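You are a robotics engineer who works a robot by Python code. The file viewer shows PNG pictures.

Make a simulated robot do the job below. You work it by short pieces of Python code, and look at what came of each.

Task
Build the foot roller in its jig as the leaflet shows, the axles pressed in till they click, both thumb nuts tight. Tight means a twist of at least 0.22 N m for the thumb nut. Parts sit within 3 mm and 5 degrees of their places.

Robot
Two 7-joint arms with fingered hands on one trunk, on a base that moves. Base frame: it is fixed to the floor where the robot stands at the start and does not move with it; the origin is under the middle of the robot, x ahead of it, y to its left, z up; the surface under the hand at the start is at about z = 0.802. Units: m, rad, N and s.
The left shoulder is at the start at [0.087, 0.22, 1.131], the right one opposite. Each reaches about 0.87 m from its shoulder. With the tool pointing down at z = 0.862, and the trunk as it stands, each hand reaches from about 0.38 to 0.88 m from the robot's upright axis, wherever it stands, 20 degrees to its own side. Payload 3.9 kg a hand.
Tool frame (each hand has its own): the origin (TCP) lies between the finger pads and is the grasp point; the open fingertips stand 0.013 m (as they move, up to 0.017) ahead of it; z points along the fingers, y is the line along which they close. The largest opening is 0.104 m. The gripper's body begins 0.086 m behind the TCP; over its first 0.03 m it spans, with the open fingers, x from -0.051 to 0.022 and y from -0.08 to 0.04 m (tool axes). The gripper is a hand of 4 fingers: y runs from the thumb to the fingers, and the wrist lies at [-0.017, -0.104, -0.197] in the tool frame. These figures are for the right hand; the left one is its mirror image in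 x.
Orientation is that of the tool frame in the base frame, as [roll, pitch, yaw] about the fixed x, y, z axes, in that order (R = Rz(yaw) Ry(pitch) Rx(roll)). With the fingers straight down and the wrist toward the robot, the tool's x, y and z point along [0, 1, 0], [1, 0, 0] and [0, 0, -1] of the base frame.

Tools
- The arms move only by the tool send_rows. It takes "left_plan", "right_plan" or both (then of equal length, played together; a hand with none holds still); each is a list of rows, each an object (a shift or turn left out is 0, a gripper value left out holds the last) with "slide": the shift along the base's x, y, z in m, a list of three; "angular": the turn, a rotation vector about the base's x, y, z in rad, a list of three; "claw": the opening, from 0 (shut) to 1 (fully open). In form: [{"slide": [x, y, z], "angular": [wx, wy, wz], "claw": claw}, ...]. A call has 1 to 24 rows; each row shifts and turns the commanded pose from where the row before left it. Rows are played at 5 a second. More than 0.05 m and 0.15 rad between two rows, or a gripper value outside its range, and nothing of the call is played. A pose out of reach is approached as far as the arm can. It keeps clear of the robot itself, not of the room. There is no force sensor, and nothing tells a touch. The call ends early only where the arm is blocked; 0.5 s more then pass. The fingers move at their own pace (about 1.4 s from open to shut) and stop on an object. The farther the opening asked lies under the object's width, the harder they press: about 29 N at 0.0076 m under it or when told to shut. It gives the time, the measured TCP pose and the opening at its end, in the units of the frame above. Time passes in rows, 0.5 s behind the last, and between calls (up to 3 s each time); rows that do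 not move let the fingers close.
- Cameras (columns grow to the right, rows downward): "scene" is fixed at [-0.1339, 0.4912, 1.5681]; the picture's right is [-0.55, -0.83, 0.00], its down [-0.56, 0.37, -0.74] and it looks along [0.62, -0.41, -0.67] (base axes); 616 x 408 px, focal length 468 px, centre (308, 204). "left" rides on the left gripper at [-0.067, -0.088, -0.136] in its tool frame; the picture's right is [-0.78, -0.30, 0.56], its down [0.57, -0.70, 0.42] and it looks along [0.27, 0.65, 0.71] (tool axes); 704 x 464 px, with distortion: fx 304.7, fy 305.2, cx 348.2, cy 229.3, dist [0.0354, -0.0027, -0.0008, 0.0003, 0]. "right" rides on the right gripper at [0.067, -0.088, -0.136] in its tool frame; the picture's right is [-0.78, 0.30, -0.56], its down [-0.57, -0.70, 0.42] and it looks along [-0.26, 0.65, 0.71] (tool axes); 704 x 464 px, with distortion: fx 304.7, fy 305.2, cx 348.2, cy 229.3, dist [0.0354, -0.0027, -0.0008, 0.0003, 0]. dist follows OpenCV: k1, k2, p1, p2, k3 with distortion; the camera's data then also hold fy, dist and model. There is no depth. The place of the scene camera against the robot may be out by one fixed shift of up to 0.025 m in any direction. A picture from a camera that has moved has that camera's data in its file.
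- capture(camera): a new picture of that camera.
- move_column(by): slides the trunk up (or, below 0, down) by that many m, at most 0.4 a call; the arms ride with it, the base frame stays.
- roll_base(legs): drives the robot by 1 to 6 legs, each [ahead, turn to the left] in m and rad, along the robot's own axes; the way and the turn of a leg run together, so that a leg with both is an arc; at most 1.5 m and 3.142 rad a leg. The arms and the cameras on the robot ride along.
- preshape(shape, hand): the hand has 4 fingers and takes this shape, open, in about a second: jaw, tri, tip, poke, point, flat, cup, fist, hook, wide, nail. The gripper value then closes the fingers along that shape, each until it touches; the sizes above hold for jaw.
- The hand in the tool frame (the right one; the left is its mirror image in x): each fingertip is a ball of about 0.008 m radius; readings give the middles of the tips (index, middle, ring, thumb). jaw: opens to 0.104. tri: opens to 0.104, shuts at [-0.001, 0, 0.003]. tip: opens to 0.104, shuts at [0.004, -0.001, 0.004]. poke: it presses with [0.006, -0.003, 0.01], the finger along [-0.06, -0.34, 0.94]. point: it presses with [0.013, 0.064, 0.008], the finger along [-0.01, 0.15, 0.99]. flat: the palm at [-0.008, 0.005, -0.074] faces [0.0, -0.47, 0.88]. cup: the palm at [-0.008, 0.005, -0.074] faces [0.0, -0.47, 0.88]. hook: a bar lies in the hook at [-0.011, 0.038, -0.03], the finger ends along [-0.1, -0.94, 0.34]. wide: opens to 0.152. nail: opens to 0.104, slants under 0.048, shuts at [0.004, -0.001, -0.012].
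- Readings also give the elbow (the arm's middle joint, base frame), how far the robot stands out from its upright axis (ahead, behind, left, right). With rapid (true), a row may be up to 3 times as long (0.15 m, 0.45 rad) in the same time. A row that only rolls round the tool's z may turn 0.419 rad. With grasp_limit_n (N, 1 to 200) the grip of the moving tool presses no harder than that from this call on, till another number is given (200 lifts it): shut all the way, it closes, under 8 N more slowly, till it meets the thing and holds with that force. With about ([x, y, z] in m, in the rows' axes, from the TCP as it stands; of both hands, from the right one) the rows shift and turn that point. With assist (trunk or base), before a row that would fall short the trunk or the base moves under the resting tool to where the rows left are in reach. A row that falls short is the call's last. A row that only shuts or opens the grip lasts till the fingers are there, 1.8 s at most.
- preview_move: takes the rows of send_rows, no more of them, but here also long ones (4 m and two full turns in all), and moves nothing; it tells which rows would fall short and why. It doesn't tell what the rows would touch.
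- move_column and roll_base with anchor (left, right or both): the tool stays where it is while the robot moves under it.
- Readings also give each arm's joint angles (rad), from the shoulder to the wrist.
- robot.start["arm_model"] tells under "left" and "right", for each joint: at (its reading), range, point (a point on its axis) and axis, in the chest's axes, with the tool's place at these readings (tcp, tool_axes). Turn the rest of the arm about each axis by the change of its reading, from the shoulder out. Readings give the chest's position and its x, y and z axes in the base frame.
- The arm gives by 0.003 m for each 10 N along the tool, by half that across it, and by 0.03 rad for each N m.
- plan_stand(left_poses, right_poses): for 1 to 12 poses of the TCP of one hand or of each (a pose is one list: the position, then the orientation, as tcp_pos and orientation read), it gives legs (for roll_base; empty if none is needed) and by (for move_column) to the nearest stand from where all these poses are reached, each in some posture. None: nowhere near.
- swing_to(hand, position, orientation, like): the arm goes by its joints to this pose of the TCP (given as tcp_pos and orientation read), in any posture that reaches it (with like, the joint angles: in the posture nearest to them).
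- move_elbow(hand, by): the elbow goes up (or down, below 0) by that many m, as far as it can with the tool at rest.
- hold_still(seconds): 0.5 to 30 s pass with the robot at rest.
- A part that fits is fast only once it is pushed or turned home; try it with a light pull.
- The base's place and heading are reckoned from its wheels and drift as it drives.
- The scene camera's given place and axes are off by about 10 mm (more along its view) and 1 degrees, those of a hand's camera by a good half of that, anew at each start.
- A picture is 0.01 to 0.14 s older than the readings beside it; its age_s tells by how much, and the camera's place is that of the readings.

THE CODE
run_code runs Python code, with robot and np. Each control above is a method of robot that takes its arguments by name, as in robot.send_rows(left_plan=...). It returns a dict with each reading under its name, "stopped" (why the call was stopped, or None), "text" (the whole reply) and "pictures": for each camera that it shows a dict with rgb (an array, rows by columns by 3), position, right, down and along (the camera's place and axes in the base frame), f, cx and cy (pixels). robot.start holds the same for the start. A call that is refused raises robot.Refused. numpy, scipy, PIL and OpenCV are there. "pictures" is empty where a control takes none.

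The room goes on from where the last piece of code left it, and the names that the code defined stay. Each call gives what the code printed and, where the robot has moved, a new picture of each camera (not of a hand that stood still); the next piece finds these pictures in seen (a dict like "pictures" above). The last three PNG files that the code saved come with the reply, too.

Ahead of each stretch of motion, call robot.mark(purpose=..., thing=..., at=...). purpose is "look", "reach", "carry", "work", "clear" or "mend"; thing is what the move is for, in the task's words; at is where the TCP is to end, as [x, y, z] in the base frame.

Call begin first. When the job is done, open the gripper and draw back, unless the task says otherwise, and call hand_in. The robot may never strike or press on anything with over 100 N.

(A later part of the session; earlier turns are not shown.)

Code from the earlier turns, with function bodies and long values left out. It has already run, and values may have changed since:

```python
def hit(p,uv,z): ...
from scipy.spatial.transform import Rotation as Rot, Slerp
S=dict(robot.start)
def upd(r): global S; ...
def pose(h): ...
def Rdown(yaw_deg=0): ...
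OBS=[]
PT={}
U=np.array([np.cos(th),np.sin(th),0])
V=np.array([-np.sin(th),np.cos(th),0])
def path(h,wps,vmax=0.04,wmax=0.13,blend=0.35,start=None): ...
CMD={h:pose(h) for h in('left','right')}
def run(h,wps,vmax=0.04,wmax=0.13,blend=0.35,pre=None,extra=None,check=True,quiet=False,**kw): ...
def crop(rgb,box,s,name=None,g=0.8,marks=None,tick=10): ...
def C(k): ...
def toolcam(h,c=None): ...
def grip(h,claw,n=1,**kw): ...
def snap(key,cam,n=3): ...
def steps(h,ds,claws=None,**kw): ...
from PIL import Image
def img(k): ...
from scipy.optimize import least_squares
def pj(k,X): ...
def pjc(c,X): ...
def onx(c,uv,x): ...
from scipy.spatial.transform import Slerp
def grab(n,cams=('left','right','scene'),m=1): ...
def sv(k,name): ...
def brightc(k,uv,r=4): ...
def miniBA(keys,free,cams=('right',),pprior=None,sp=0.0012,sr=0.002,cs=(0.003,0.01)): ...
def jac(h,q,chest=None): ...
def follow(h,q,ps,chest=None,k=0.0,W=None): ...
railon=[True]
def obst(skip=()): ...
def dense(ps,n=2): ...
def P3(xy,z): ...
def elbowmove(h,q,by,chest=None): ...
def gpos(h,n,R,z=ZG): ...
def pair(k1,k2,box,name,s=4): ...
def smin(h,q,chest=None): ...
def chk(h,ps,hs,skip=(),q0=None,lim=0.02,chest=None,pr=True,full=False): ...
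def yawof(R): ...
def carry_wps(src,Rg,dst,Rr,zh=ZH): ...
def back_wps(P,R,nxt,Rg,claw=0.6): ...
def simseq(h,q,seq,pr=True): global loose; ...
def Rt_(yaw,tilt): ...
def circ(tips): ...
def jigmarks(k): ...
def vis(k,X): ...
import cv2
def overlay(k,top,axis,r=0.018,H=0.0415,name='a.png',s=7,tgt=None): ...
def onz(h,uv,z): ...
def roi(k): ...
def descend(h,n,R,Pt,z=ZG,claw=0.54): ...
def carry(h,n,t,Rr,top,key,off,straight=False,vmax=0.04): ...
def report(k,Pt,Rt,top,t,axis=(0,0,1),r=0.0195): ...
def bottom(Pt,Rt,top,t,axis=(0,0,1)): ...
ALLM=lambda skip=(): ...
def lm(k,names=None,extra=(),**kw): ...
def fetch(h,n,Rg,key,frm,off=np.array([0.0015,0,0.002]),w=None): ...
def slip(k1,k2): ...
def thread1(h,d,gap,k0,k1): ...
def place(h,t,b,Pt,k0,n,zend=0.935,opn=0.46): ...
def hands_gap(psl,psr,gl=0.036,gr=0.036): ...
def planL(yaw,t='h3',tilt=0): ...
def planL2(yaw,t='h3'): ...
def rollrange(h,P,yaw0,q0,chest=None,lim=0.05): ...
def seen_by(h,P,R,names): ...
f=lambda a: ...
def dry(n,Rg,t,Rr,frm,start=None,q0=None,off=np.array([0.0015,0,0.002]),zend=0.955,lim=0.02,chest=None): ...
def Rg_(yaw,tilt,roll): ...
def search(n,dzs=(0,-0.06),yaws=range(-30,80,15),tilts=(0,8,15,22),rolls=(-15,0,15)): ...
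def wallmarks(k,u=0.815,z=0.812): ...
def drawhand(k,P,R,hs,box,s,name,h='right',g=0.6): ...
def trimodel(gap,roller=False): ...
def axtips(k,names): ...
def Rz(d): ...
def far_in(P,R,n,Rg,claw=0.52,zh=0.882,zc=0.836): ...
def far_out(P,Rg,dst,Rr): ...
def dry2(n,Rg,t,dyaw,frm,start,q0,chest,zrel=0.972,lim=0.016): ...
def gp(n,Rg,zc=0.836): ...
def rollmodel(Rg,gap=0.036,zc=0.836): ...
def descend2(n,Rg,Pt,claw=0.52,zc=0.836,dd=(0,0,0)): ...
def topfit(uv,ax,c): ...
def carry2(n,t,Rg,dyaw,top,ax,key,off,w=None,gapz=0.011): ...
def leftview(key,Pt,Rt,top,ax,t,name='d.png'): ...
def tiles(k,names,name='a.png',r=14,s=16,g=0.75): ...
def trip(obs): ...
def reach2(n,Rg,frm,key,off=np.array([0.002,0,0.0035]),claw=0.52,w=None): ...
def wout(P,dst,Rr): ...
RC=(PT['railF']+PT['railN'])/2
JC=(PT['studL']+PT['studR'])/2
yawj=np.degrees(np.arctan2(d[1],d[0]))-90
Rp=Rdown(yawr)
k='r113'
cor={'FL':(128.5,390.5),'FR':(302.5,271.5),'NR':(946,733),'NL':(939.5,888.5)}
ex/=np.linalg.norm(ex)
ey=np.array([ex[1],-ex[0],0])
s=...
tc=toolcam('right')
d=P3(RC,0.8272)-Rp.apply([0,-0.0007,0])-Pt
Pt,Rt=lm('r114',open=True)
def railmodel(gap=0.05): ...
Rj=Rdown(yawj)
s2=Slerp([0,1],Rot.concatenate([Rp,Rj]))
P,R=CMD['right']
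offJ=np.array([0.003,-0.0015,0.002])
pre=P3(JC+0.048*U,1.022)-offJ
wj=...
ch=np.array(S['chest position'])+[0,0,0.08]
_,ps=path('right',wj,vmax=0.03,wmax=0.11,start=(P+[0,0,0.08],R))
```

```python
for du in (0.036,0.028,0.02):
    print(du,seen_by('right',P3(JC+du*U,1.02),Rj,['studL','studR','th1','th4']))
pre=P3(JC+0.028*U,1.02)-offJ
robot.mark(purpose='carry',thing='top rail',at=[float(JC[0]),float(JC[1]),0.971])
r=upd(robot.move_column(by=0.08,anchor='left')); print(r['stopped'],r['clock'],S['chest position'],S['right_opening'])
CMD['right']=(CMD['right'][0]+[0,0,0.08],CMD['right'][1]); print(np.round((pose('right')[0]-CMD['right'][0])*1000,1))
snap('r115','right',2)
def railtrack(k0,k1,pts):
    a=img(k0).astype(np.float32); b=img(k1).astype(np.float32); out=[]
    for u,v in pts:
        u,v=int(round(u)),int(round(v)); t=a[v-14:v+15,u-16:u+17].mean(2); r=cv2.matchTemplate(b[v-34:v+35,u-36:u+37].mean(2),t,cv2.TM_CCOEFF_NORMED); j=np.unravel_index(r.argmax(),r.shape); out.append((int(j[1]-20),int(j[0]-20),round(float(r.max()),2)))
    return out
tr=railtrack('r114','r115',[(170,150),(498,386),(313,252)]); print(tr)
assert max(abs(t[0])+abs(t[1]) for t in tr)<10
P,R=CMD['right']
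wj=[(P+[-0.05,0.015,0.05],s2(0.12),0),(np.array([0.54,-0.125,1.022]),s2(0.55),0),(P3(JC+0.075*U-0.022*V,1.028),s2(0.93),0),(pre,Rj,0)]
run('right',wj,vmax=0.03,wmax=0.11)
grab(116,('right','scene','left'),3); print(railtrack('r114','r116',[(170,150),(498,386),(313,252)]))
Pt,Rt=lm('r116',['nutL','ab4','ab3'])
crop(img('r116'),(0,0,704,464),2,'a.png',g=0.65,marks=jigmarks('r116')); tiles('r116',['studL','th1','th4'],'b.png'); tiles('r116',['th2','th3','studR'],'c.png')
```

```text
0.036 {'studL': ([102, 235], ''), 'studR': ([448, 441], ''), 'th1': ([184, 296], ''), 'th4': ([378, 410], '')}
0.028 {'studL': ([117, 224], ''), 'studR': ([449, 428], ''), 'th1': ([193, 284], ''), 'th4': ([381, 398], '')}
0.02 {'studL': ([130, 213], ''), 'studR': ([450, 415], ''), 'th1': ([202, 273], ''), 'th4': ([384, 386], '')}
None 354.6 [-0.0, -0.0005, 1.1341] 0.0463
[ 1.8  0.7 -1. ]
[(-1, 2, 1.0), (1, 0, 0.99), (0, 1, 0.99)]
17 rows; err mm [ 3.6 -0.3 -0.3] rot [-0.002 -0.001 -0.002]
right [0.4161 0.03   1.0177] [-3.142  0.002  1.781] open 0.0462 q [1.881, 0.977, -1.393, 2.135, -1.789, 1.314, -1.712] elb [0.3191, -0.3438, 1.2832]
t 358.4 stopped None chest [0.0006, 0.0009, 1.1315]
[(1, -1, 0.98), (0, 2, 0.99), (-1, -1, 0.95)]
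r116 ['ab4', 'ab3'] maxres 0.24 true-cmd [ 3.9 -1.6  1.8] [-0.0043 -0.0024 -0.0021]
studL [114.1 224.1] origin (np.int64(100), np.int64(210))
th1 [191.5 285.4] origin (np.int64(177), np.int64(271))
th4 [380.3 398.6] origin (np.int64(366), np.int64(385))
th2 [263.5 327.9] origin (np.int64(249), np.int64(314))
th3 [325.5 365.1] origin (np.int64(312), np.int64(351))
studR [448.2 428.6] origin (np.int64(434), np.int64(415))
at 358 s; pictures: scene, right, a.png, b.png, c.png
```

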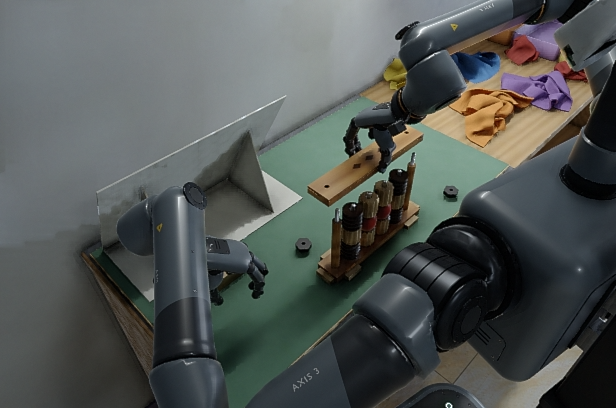

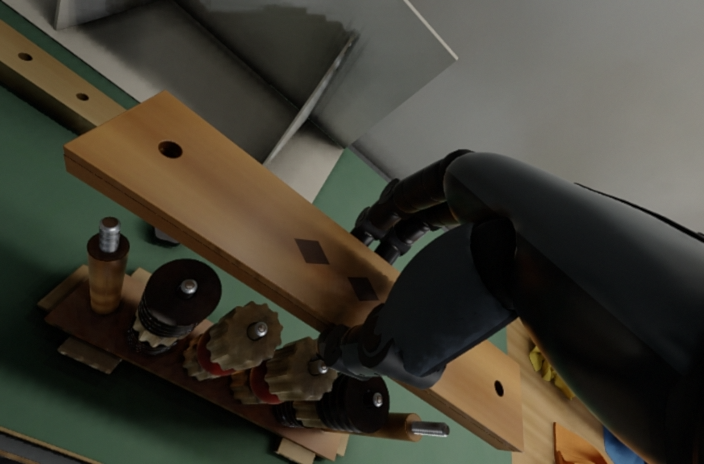

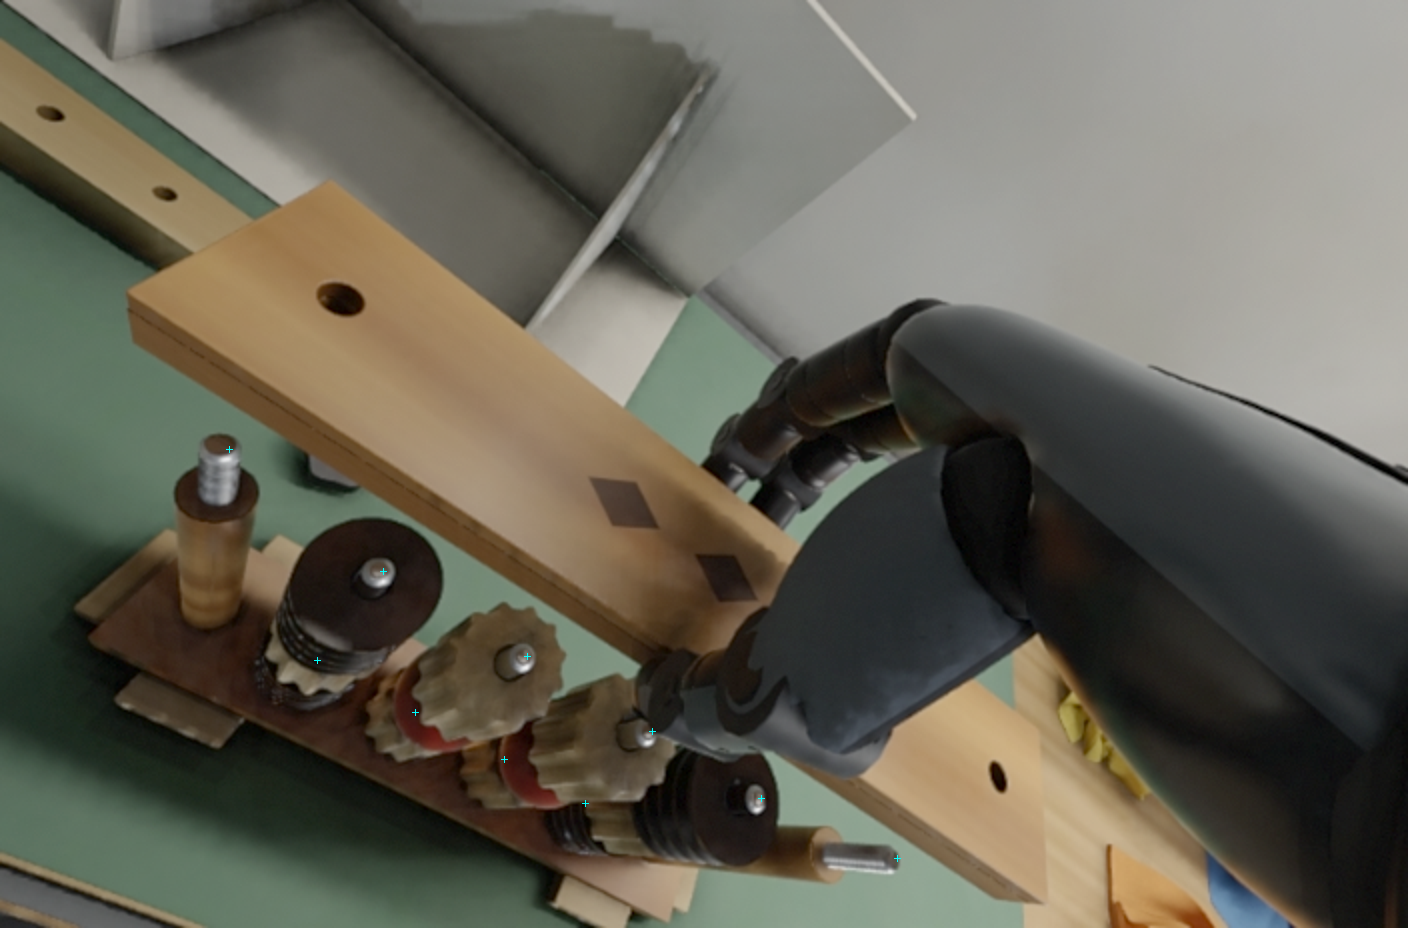

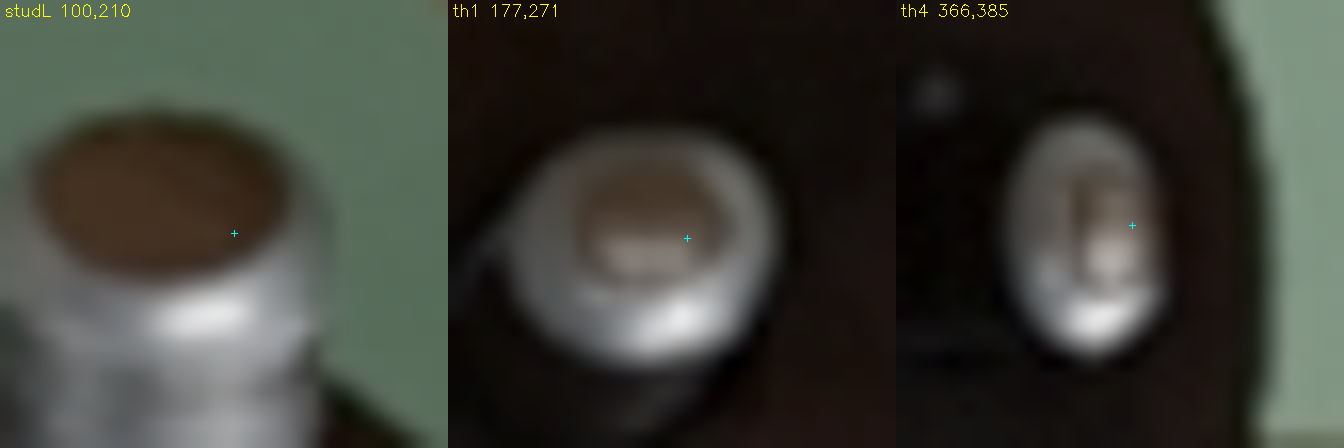

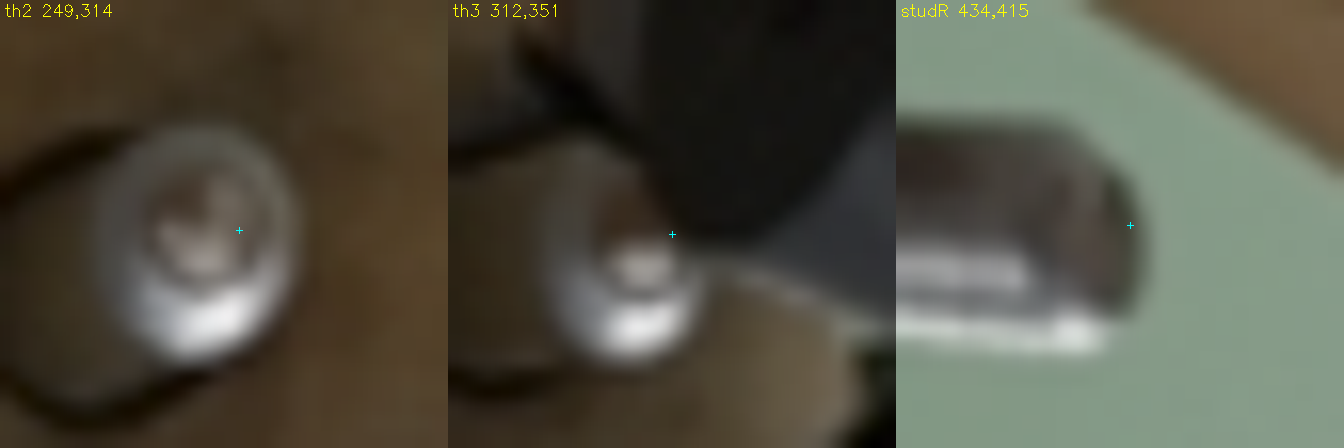

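```python
def tilesuv(k,uvs,name='a.png',r=14,s=12,g=0.7,cols=4,marks=None):
    ims=[]
    for i,(n,uv) in enumerate(uvs):
        u,v=np.round(uv).astype(int); im=crop(img(k),(u-r,v-r,u+r,v+r),s,None,g,marks=[uv] if marks is None else marks)
        cv2.putText(im,'%s %.1f,%.1f'%(n,uv[0],uv[1]),(4,16),0,0.5,(255,255,0),1); ims.append(im)
    while len(ims)%cols: ims.append(np.zeros_like(ims[0]))
    Image.fromarray(np.vstack([np.hstack(ims[i:i+cols]) for i in range(0,len(ims),cols)])).save(name)
RF={'F':(170.2,149.0),'N':(498.7,388.0),'FL':(63.4,145.0),'FR':(163.8,89.6),'NR':(518.7,363.5),'NL':(523.2,451.5),'d1':(311.8,251.0),'d2':(362.8,288.2),'FLb':(66,170),'NLb':(498,449)}
tilesuv('r116',list(RF.items()))
```

```text
at 358 s; pictures: a.png
```

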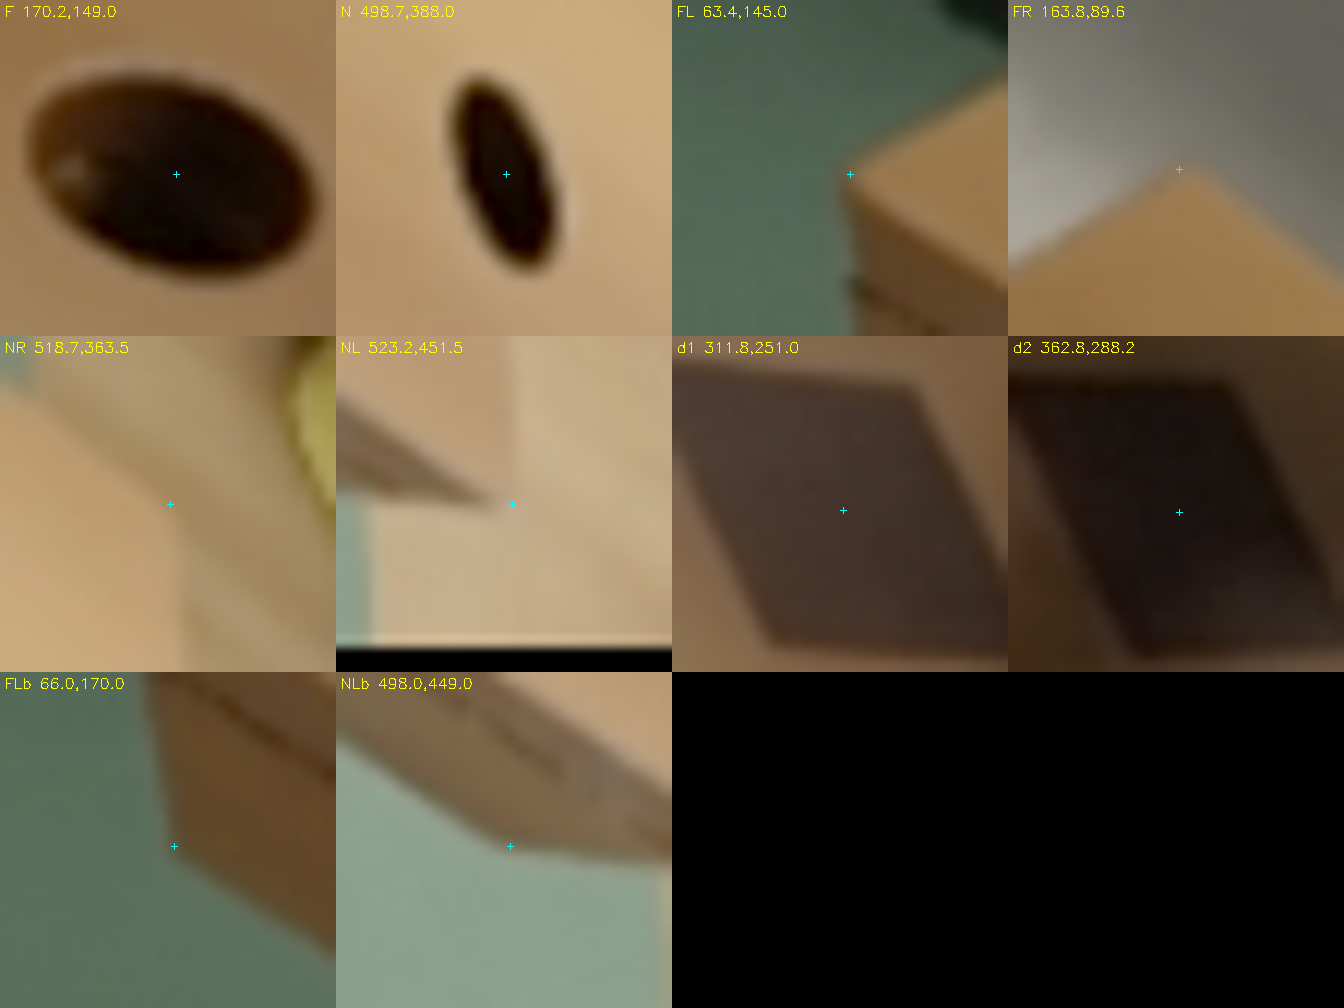

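```python
RF={'F':(169.9,149.3),'N':(498.6,388.0),'FL':(62.4,144.8),'FR':(164.7,89.1),'NR':(519.2,363.8),'NL':(523.5,452.0),'d1':(311.7,251.5),'d2':(362.9,288.9),'FLb':(65.9,170.4),'NLb':(497.2,449.2)}
JF={'studL':(109.5,221.7),'th1':(189.25,284.4),'th2':(261.4,327.75),'th3':(323.4,365.0),'th4':(378.75,398.75),'studR':(446.4,429.25)}
def railpts(g):
    L,W,D,T=g
    return {'F':(0.117,0,0),'N':(-0.117,0,0),'FL':(L,-W,0),'FR':(L,W,0),'NR':(-L,W,0),'NL':(-L,-W,0),'d1':(D,0,0),'d2':(0,0,0),'FLb':(L,-W,T),'NLb':(-L,-W,T)}
def fitrail(RF,g0=None):
    tc=toolcam('right'); ns=list(RF)
    def f(x):
        m=railpts(x[6:] if g0 is None else g0); X=x[:3]+Rot.from_rotvec(x[3:6]).apply(np.array([m[n] for n in ns],float))
        return ((pjc(tc,X)-np.array([RF[n] for n in ns]))/np.array([0.25 if n in 'FN' else 0.5 for n in ns])[:,None]).ravel()
    s=least_squares(f,[0,0,-0.003,0,0,0]+([0.14,0.027,0.036,0.016] if g0 is None else []),x_scale=0.001)
    cov=np.linalg.inv(s.jac.T@s.jac); print('rail',np.round(s.x*1000,1),'sd',np.round(np.sqrt(np.diag(cov))*1000,1),'res',np.round(s.fun,1)); return s.x
xr=fitrail(RF); GR=xr[6:]
def jigpts(p,H): return {'studL':(0.117,0,0),'studR':(-0.117,0,0),'th1':(1.5*p,0,H),'th2':(0.5*p,0,H),'th3':(-0.5*p,0,H),'th4':(-1.5*p,0,H)}
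def fitjig(JF,Rtool,sd=0.004):
    tc=toolcam('right'); ns=list(JF); vz=Rtool.inv().apply([0,0,-1.])
    def f(x):
        m=jigpts(x[6],x[7]); Rr=Rot.from_rotvec(x[3:6]); X=x[:3]+Rr.apply(np.array([m[n] for n in ns],float))
        return np.concatenate([((pjc(tc,X)-np.array([JF[n] for n in ns]))/0.35).ravel(),(Rr.apply([0,0,1.])-vz)[:2]/sd,[(x[6]-0.048)/0.0005,(x[7]-0.0202)/0.001]])
    s=least_squares(f,[0,-0.028,0.03,0,0,0,0.048,0.02],x_scale=0.001)
    cov=np.linalg.inv(s.jac.T@s.jac); print('jig',np.round(s.x*1000,1),'sd',np.round(np.sqrt(np.diag(cov))*1000,1),'res',np.round(s.fun,1)); return s.x
xj=fitjig(JF,Rt)
for nm,x in (('rail',xr),('jig',xj)):
    Rr=Rot.from_rotvec(x[3:6]); z=GR[3] if nm=='rail' else 0
    E=[x[:3]+Rr.apply([s*0.117,0,z]) for s in (1,-1)]; print(nm,'tool',np.round(np.array(E)*1000,1).tolist(),'base',np.round([Pt+Rt.apply(e) for e in E],4).tolist())
print(Rt.inv().apply([0,0,-1.]), pose('right')[1].inv().apply([0,0,-1.]))
```

```text
rail [ -0.5  -1.8  -3.9  -1.8  -1.7  10.  139.7  26.8  36.1  17.3] sd [0.2 0.1 0.2 5.5 2.  1.3 0.2 0.1 0.3 0.3] res [ 0.2 -0.7 -0.2 -0.3 -1.   0.7  0.   0.1 -0.9  1.3  0.5  0.4 -0.1  0.1 -0.  -0.3  0.7  0.3  0.5 -0.6]
jig [  2.7 -29.5  32.1  -0.    2.6   1.3  48.   19.4] sd [0.2 0.1 0.3 3.8 3.  1.4 0.1 0.4] res [ 0.1 -0.5 -0.3  0.7 -0.1 -0.5  0.8  0.6 -0.5  0.2 -0.1 -0.4 -0.5  0.4 -0.1 -0.8]
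rail tool [[116.4, -0.6, 13.6], [-117.5, -2.9, 13.2]] base [[0.3916, 0.1424, 1.0056], [0.4382, -0.0869, 1.0071]]
jig tool [[119.7, -29.3, 31.8], [-114.3, -29.7, 32.4]] base [[0.3629, 0.1395, 0.9874], [0.4114, -0.0894, 0.9879]]
[ 0.0047 -0.0014  1.    ] [ 0.002  -0.0004  1.    ]
at 358 s; pictures: none, as the robot has not moved
```

```python
Rr_=Rot.from_rotvec(xj[3:6])
PT['studL']=Pt+Rt.apply(xj[:3]+Rr_.apply([0.117,0,0])); PT['studR']=Pt+Rt.apply(xj[:3]+Rr_.apply([-0.117,0,0]))
for n_,v in jigpts(xj[6],xj[7]).items():
    if n_[0]=='t':
        PT[n_]=Pt+Rt.apply(xj[:3]+Rr_.apply(v)); PT[n_[1:]][:2]=PT[n_][:2]
print({n_:np.round(PT[n_],4).tolist() for n_ in JF})
Pt116,Rt116=Pt,Rt; m116=pose('right')
def move1(h,d,rv=(0,0,0),fr=(0.25,0.4,0.25,0.1),fz=None,claw=None,**kw):
    d=np.array(d,float); rv=np.array(rv,float); fz=fr if fz is None else fz
    rows=[{'slide':[float(d[0]*a),float(d[1]*a),float(d[2]*b)],'angular':(rv*a).tolist()} for a,b in zip(fr,fz)]
    if claw is not None:
        for r_ in rows: r_['claw']=float(claw)
    r=upd(robot.send_rows(**{h+'_plan':rows},**kw)); CMD[h]=(CMD[h][0]+d,Rot.from_rotvec(rv)*CMD[h][1])
    p,R=pose(h); print('err mm',np.round((p-CMD[h][0])*1000,1),'rot',np.round((R*CMD[h][1].inv()).as_rotvec(),4),'pos',p,'open',r[h+'_opening'],r['stopped'],r['clock']); return r
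move1('right',[-0.0277,-0.0027,-0.012],[0,0,0.0083],fr=(0.3,0.45,0.25,0),fz=(0.1,0.25,0.4,0.25))
grab(117,('right','scene','left'),3); print(railtrack('r116','r117',[(170,150),(498,388),(313,252)]))
Pt,Rt=lm('r117',['nutL','ab4','ab3'])
crop(img('r117'),(0,0,704,464),2,'a.png',g=0.6,marks=jigmarks('r117'))
crop(img('l117'),(110,20,250,140),8,'b.png',g=0.6,marks=pj('l117',[PT['studL'],PT['studR']]))
crop(img('s117'),(290,120,440,260),7,'c.png',g=0.7,marks=pj('s117',[PT['studL'],PT['studR']]))
```

```text
{'studL': [0.3629, 0.1395, 0.9874], 'th1': [0.3723, 0.0954, 0.9682], 'th2': [0.3822, 0.0485, 0.9683], 'th3': [0.3922, 0.0016, 0.9684], 'th4': [0.4021, -0.0454, 0.9685], 'studR': [0.4114, -0.0894, 0.9879]}
err mm [ 3.3 -0.2 -0.9] rot [-0.      0.0047 -0.0025] pos [0.3881 0.0274 1.0051] open 0.0453 None 359.5
[(1, -2, 0.99), (-4, -2, 0.99), (1, 0, 1.0)]
r117 ['ab4', 'ab3'] maxres 0.45 true-cmd [ 4.7 -0.   2. ] [-0.0011  0.0054 -0.0012]
at 360 s; pictures: scene, right, a.png, b.png, c.png
```

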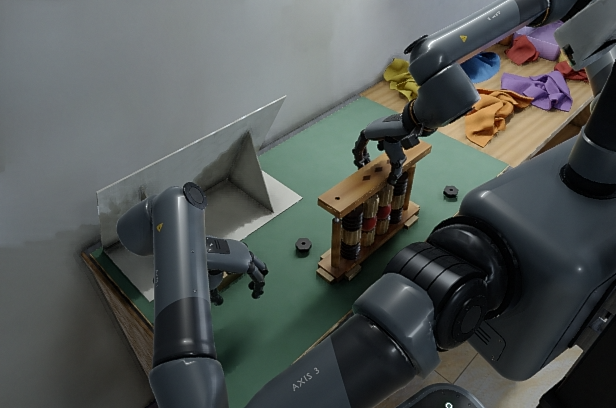

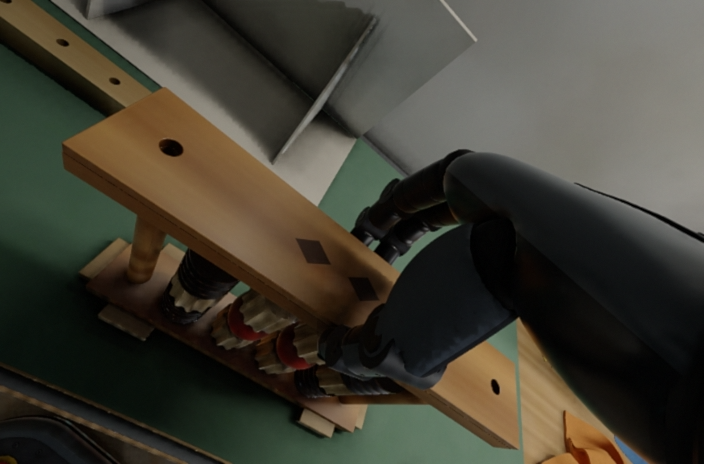

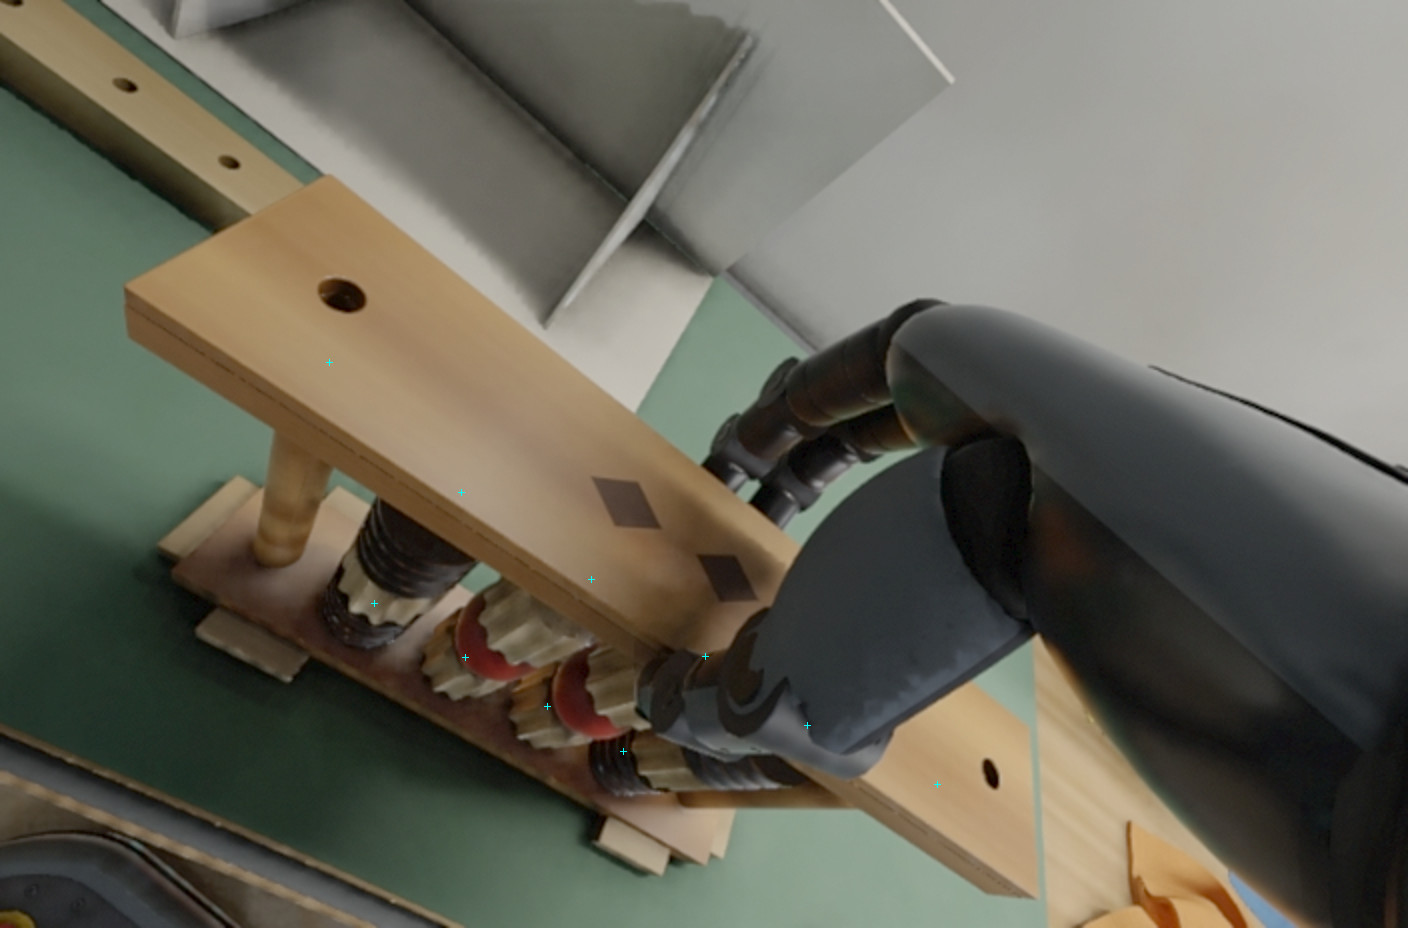

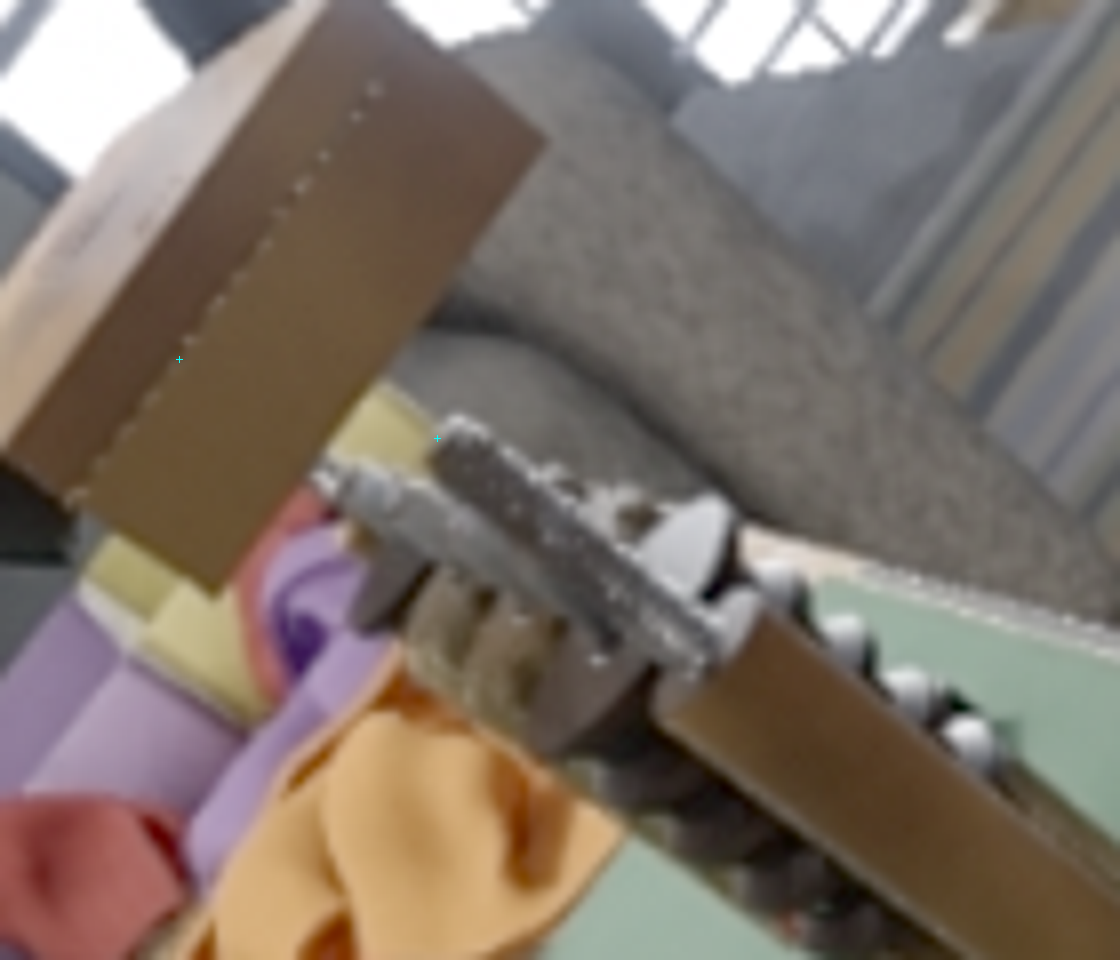

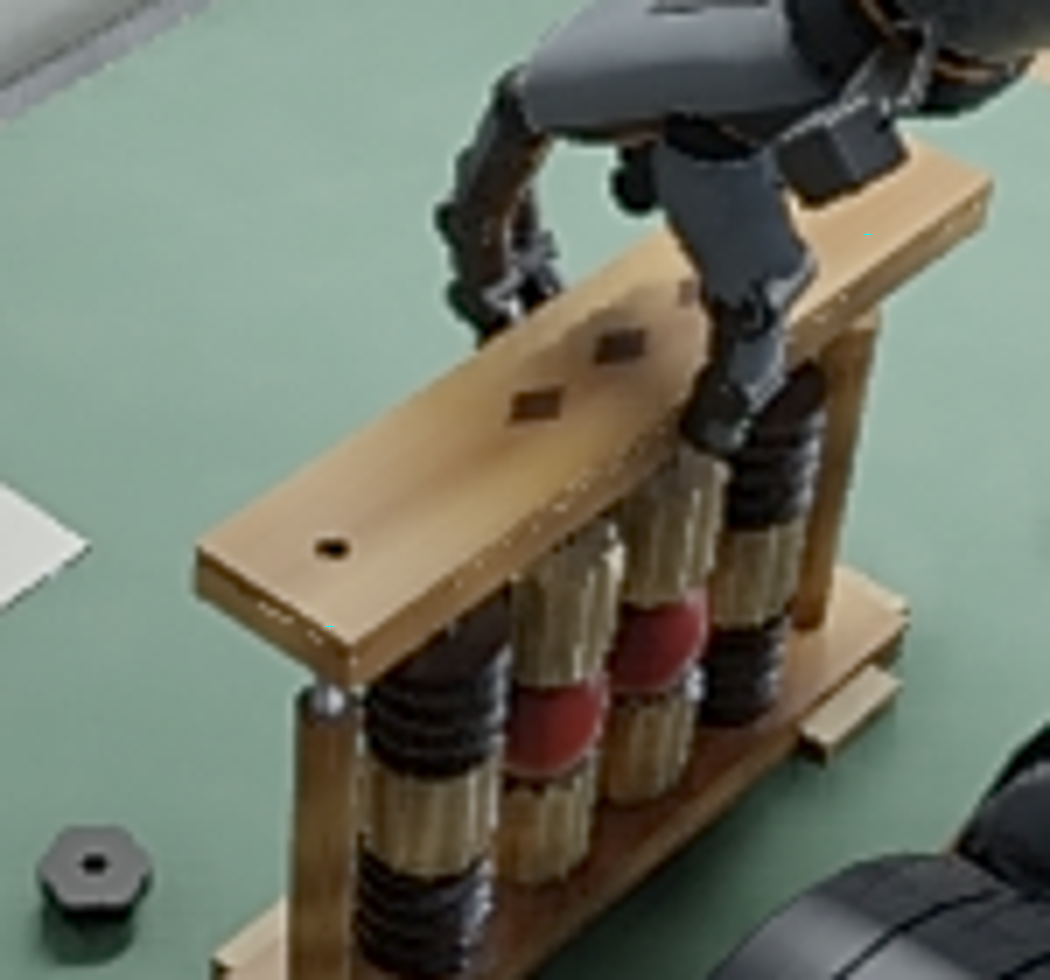

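```python
def warpmatch(k0,k1,uv0,z,r=9,sr=6,up=4):
    X=hit(C(k0),np.array(uv0,float),z); uv1=pj(k1,X)[0]
    g=np.arange(-r*up,r*up+1)/up; uu,vv=np.meshgrid(g+uv1[0],g+uv1[1])
    c1=C(k1); cs=np.array([[uu[0,0],vv[0,0]],[uu[0,-1],vv[0,-1]],[uu[-1,-1],vv[-1,-1]],[uu[-1,0],vv[-1,0]]])
    s0=np.array([pj(k0,hit(c1,p,z))[0] for p in cs]); n=len(g)
    H=cv2.getPerspectiveTransform(np.float32([[0,0],[n-1,0],[n-1,n-1],[0,n-1]]),np.float32(s0))
    a=np.sqrt(img(k0).astype(np.float32)); b=np.sqrt(img(k1).astype(np.float32))
    t=cv2.warpPerspective(a,H,(n,n),flags=cv2.INTER_CUBIC|cv2.WARP_INVERSE_MAP)
    g2=np.arange(-(r+sr)*up,(r+sr)*up+1)/up; u2,v2=np.meshgrid(g2+uv1[0],g2+uv1[1])
    w=cv2.remap(b,u2.astype(np.float32),v2.astype(np.float32),cv2.INTER_CUBIC)
    m=cv2.matchTemplate(w,t,cv2.TM_CCOEFF_NORMED); j=np.unravel_index(m.argmax(),m.shape)
    return X,uv1+(np.array([j[1],j[0]])-sr*up)/up,float(m.max())
FE=[((44,320),0.8306),((37,304),0.826),((57.5,351),0.824),((110,371),0.824),((275.5,451),0.824),((335,455),0.8306),((25,56.5),0.842),((82,96.5),0.842),((55,29),0.815),((346,148),0.815),((456,58),1.0765),((84,265),0.826)]
def relfit(k0,k1,FE,thr=0.85):
    ex=[]
    for i,(uv,z) in enumerate(FE):
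        try: X,o,sc=warpmatch(k0,k1,uv,z)
        except Exception as e: continue
        print(i,np.round(o-pj(k1,X)[0],1),round(sc,2),end='; ')
        if sc>thr: PT['f%s_%d'%(k0,i)]=X; ex.append(('f%s_%d'%(k0,i),o,0.35))
    print(); return lm(k1,[],extra=ex)
Pt,Rt=relfit('r116','r117',FE)
def subtrack(k0,k1,RF0,r=9,sr=9,up=4):
    out={}; a=np.sqrt(img(k0).astype(np.float32)); b=np.sqrt(img(k1).astype(np.float32))
    for n,(u,v) in RF0.items():
        rr=16 if n in('F','d1') else r
        g=np.arange(-rr*up,rr*up+1)/up; uu,vv=np.meshgrid(g+u,g+v); t=cv2.remap(a,uu.astype(np.float32),vv.astype(np.float32),cv2.INTER_CUBIC,borderMode=cv2.BORDER_REPLICATE)
        g=np.arange(-(rr+sr)*up,(rr+sr)*up+1)/up; uu,vv=np.meshgrid(g+u,g+v); w=cv2.remap(b,uu.astype(np.float32),vv.astype(np.float32),cv2.INTER_CUBIC,borderMode=cv2.BORDER_REPLICATE)
        m=cv2.matchTemplate(w,t,cv2.TM_CCOEFF_NORMED); j=np.unravel_index(m.argmax(),m.shape); d=(np.array([j[1],j[0]])-sr*up)/up
        print(n,d,round(float(m.max()),2),end='; ')
        if m.max()>0.93: out[n]=(u+d[0],v+d[1])
    print(); return out
RF2=subtrack('r116','r117',RF); tilesuv('r117',list(RF2.items()))
def railoff(x,Pt,Rt):
    Rr=Rot.from_rotvec(x[3:6]); E=[Pt+Rt.apply(x[:3]+Rr.apply([s*0.117,0,GR[3]])) for s in (1,-1)]
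    o=np.array([E[0]-PT['studL'],E[1]-PT['studR']]); print('hole - stud (U,V,Z) L',np.round(np.array([o[0]@U,o[0]@V,o[0][2]])*1000,1),'R',np.round(np.array([o[1]@U,o[1]@V,o[1][2]])*1000,1),'roll deg',round(np.degrees((Rt*Rr).apply([0,1,0])[2]),2)); return o
x2=fitrail(RF2,GR); o=railoff(x2,Pt,Rt)
```

```text
0 [-1.   0.2] 0.92; 1 [ 0.8 -1. ] 0.88; 2 [-0.5  0. ] 0.95; 3 [-0.8  0.2] 0.96; 4 [-0.5 -0.2] 0.98; 5 [-6. -6.] 0.65; 6 [0.  0.2] 0.99; 7 [-0.2 -0.2] 0.99; 8 [0.  0.2] 0.99; 9 [-0.2 -0.5] 0.98; 10 [-0.8 -0.8] 0.98; 11 [-0.5 -0.5] 0.63; 
r117 [] maxres 1.45 true-cmd [ 5.1 -0.7  2.3] [ 0.0005  0.007  -0.0007]
F [ 0.75 -1.75] 0.99; N [-3.75 -1.75] 0.99; FL [-1.25 -3.  ] 0.96; FR [ 9. -9.] 0.53; NR [ 9.   -1.75] 0.79; NL [-5.75 -3.  ] 0.7; d1 [1.25 0.  ] 1.0; d2 [1.   1.25] 0.94; FLb [-2.25 -2.5 ] 1.0; NLb [-4.25 -2.75] 0.99; 
rail [-1.1 -1.5 -3.6 14.6 22.8  0.7] sd [0.1 0.1 0.1 7.4 1.6 1.1] res [ 0.8 -0.4 -0.4  0.6 -0.8  0.6  0.3  0.7 -0.7 -2.1 -0.2  0.4  0.7 -0.2]
hole - stud (U,V,Z) L [ 0.1  0.5 10.2] R [2.4 0.6 3.8] roll deg -1.23
at 360 s; pictures: a.png
```

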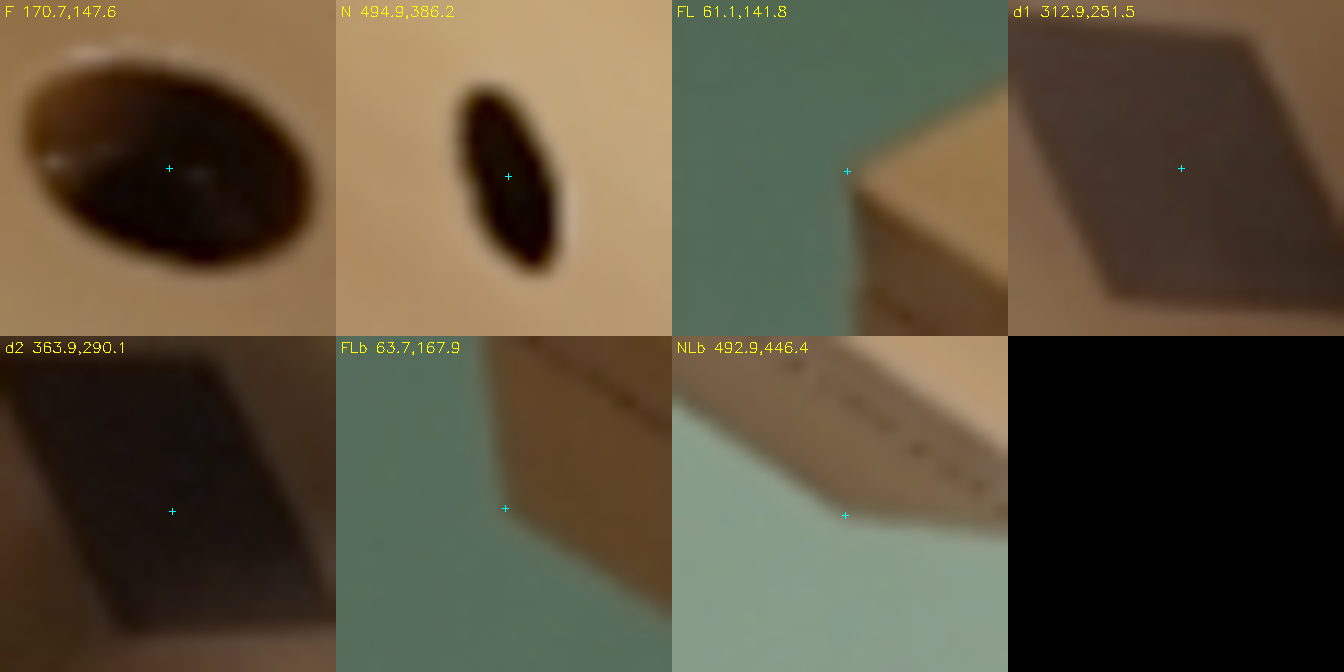

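```python
rv=-0.026*U-0.011*V+np.array([0,0,-0.0095])
move1('right',-0.0014*U-0.0002*V+np.array([0,0,-0.003]),rv,fr=(0.5,0.5),fz=(0.3,0.7))
grab(118,('right','scene','left'),3)
FE=[f for i,f in enumerate(FE) if i not in (1,5,11)]
Pt,Rt=relfit('r116','r118',FE)
RF2.pop('d2',None)
RF3=subtrack('r117','r118',RF2); x2=fitrail(RF3,GR); o=railoff(x2,Pt,Rt)
def railmarks(k,x,Pt,Rt):
    L,W,D,T=GR; Rr=Rot.from_rotvec(x[3:6])
    return pj(k,[Pt+Rt.apply(x[:3]+Rr.apply([a*L,b*W,c])) for a in (1,-1) for b in (1,-1) for c in (0,T)]+[PT['studL'],PT['studR'],PT['studL']-[0,0,0.03]])
crop(img('l118'),(100,5,250,140),7,'b.png',g=0.6,marks=railmarks('l118',x2,Pt,Rt))
crop(img('s118'),(290,120,440,260),7,'c.png',g=0.7,marks=railmarks('s118',x2,Pt,Rt))
crop(img('r118'),(0,0,704,464),2,'a.png',g=0.6,marks=pj('r118',[PT[n_]-[0,0,z] for n_ in ('studL','studR') for z in np.arange(0,0.16,0.015)]))
```

```text
err mm [ 2.   0.4 -1.1] rot [-0.0006 -0.0012 -0.0018] pos [0.3855 0.0275 1.0019] open 0.0453 None 360.2
0 [-2.8  4. ] 0.93; 1 [-1.8  3. ] 0.93; 2 [-2.2  3.2] 0.93; 3 [-1.8  3. ] 0.98; 4 [0.2 4.5] 0.99; 5 [-0.2  3.5] 0.99; 6 [2. 6.] 0.64; 7 [-0.2  1.5] 0.99; 8 [-2.2  2.5] 0.95; 
r118 [] maxres 1.11 true-cmd [ 4.  -0.2  1.8] [-0.0002  0.0024 -0.0001]
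F [0. 0.] 1.0; N [0. 0.] 1.0; FL [0. 0.] 0.99; d1 [0. 0.] 1.0; FLb [0. 0.] 1.0; NLb [0. 0.] 1.0; 
rail [-0.9 -1.4 -3.5 15.9 20.9  1.7] sd [0.1 0.1 0.2 7.5 1.9 1.2] res [ 0.3 -0.5 -0.5  0.1 -0.4  0.4 -0.3  0.2  0.2  0.3  0.9 -0.1]
hole - stud (U,V,Z) L [-0.9  0.8  3.1] R [-0.8  0.8  3.7] roll deg -0.44
at 360 s; pictures: scene, right, b.png, c.png, a.png
```

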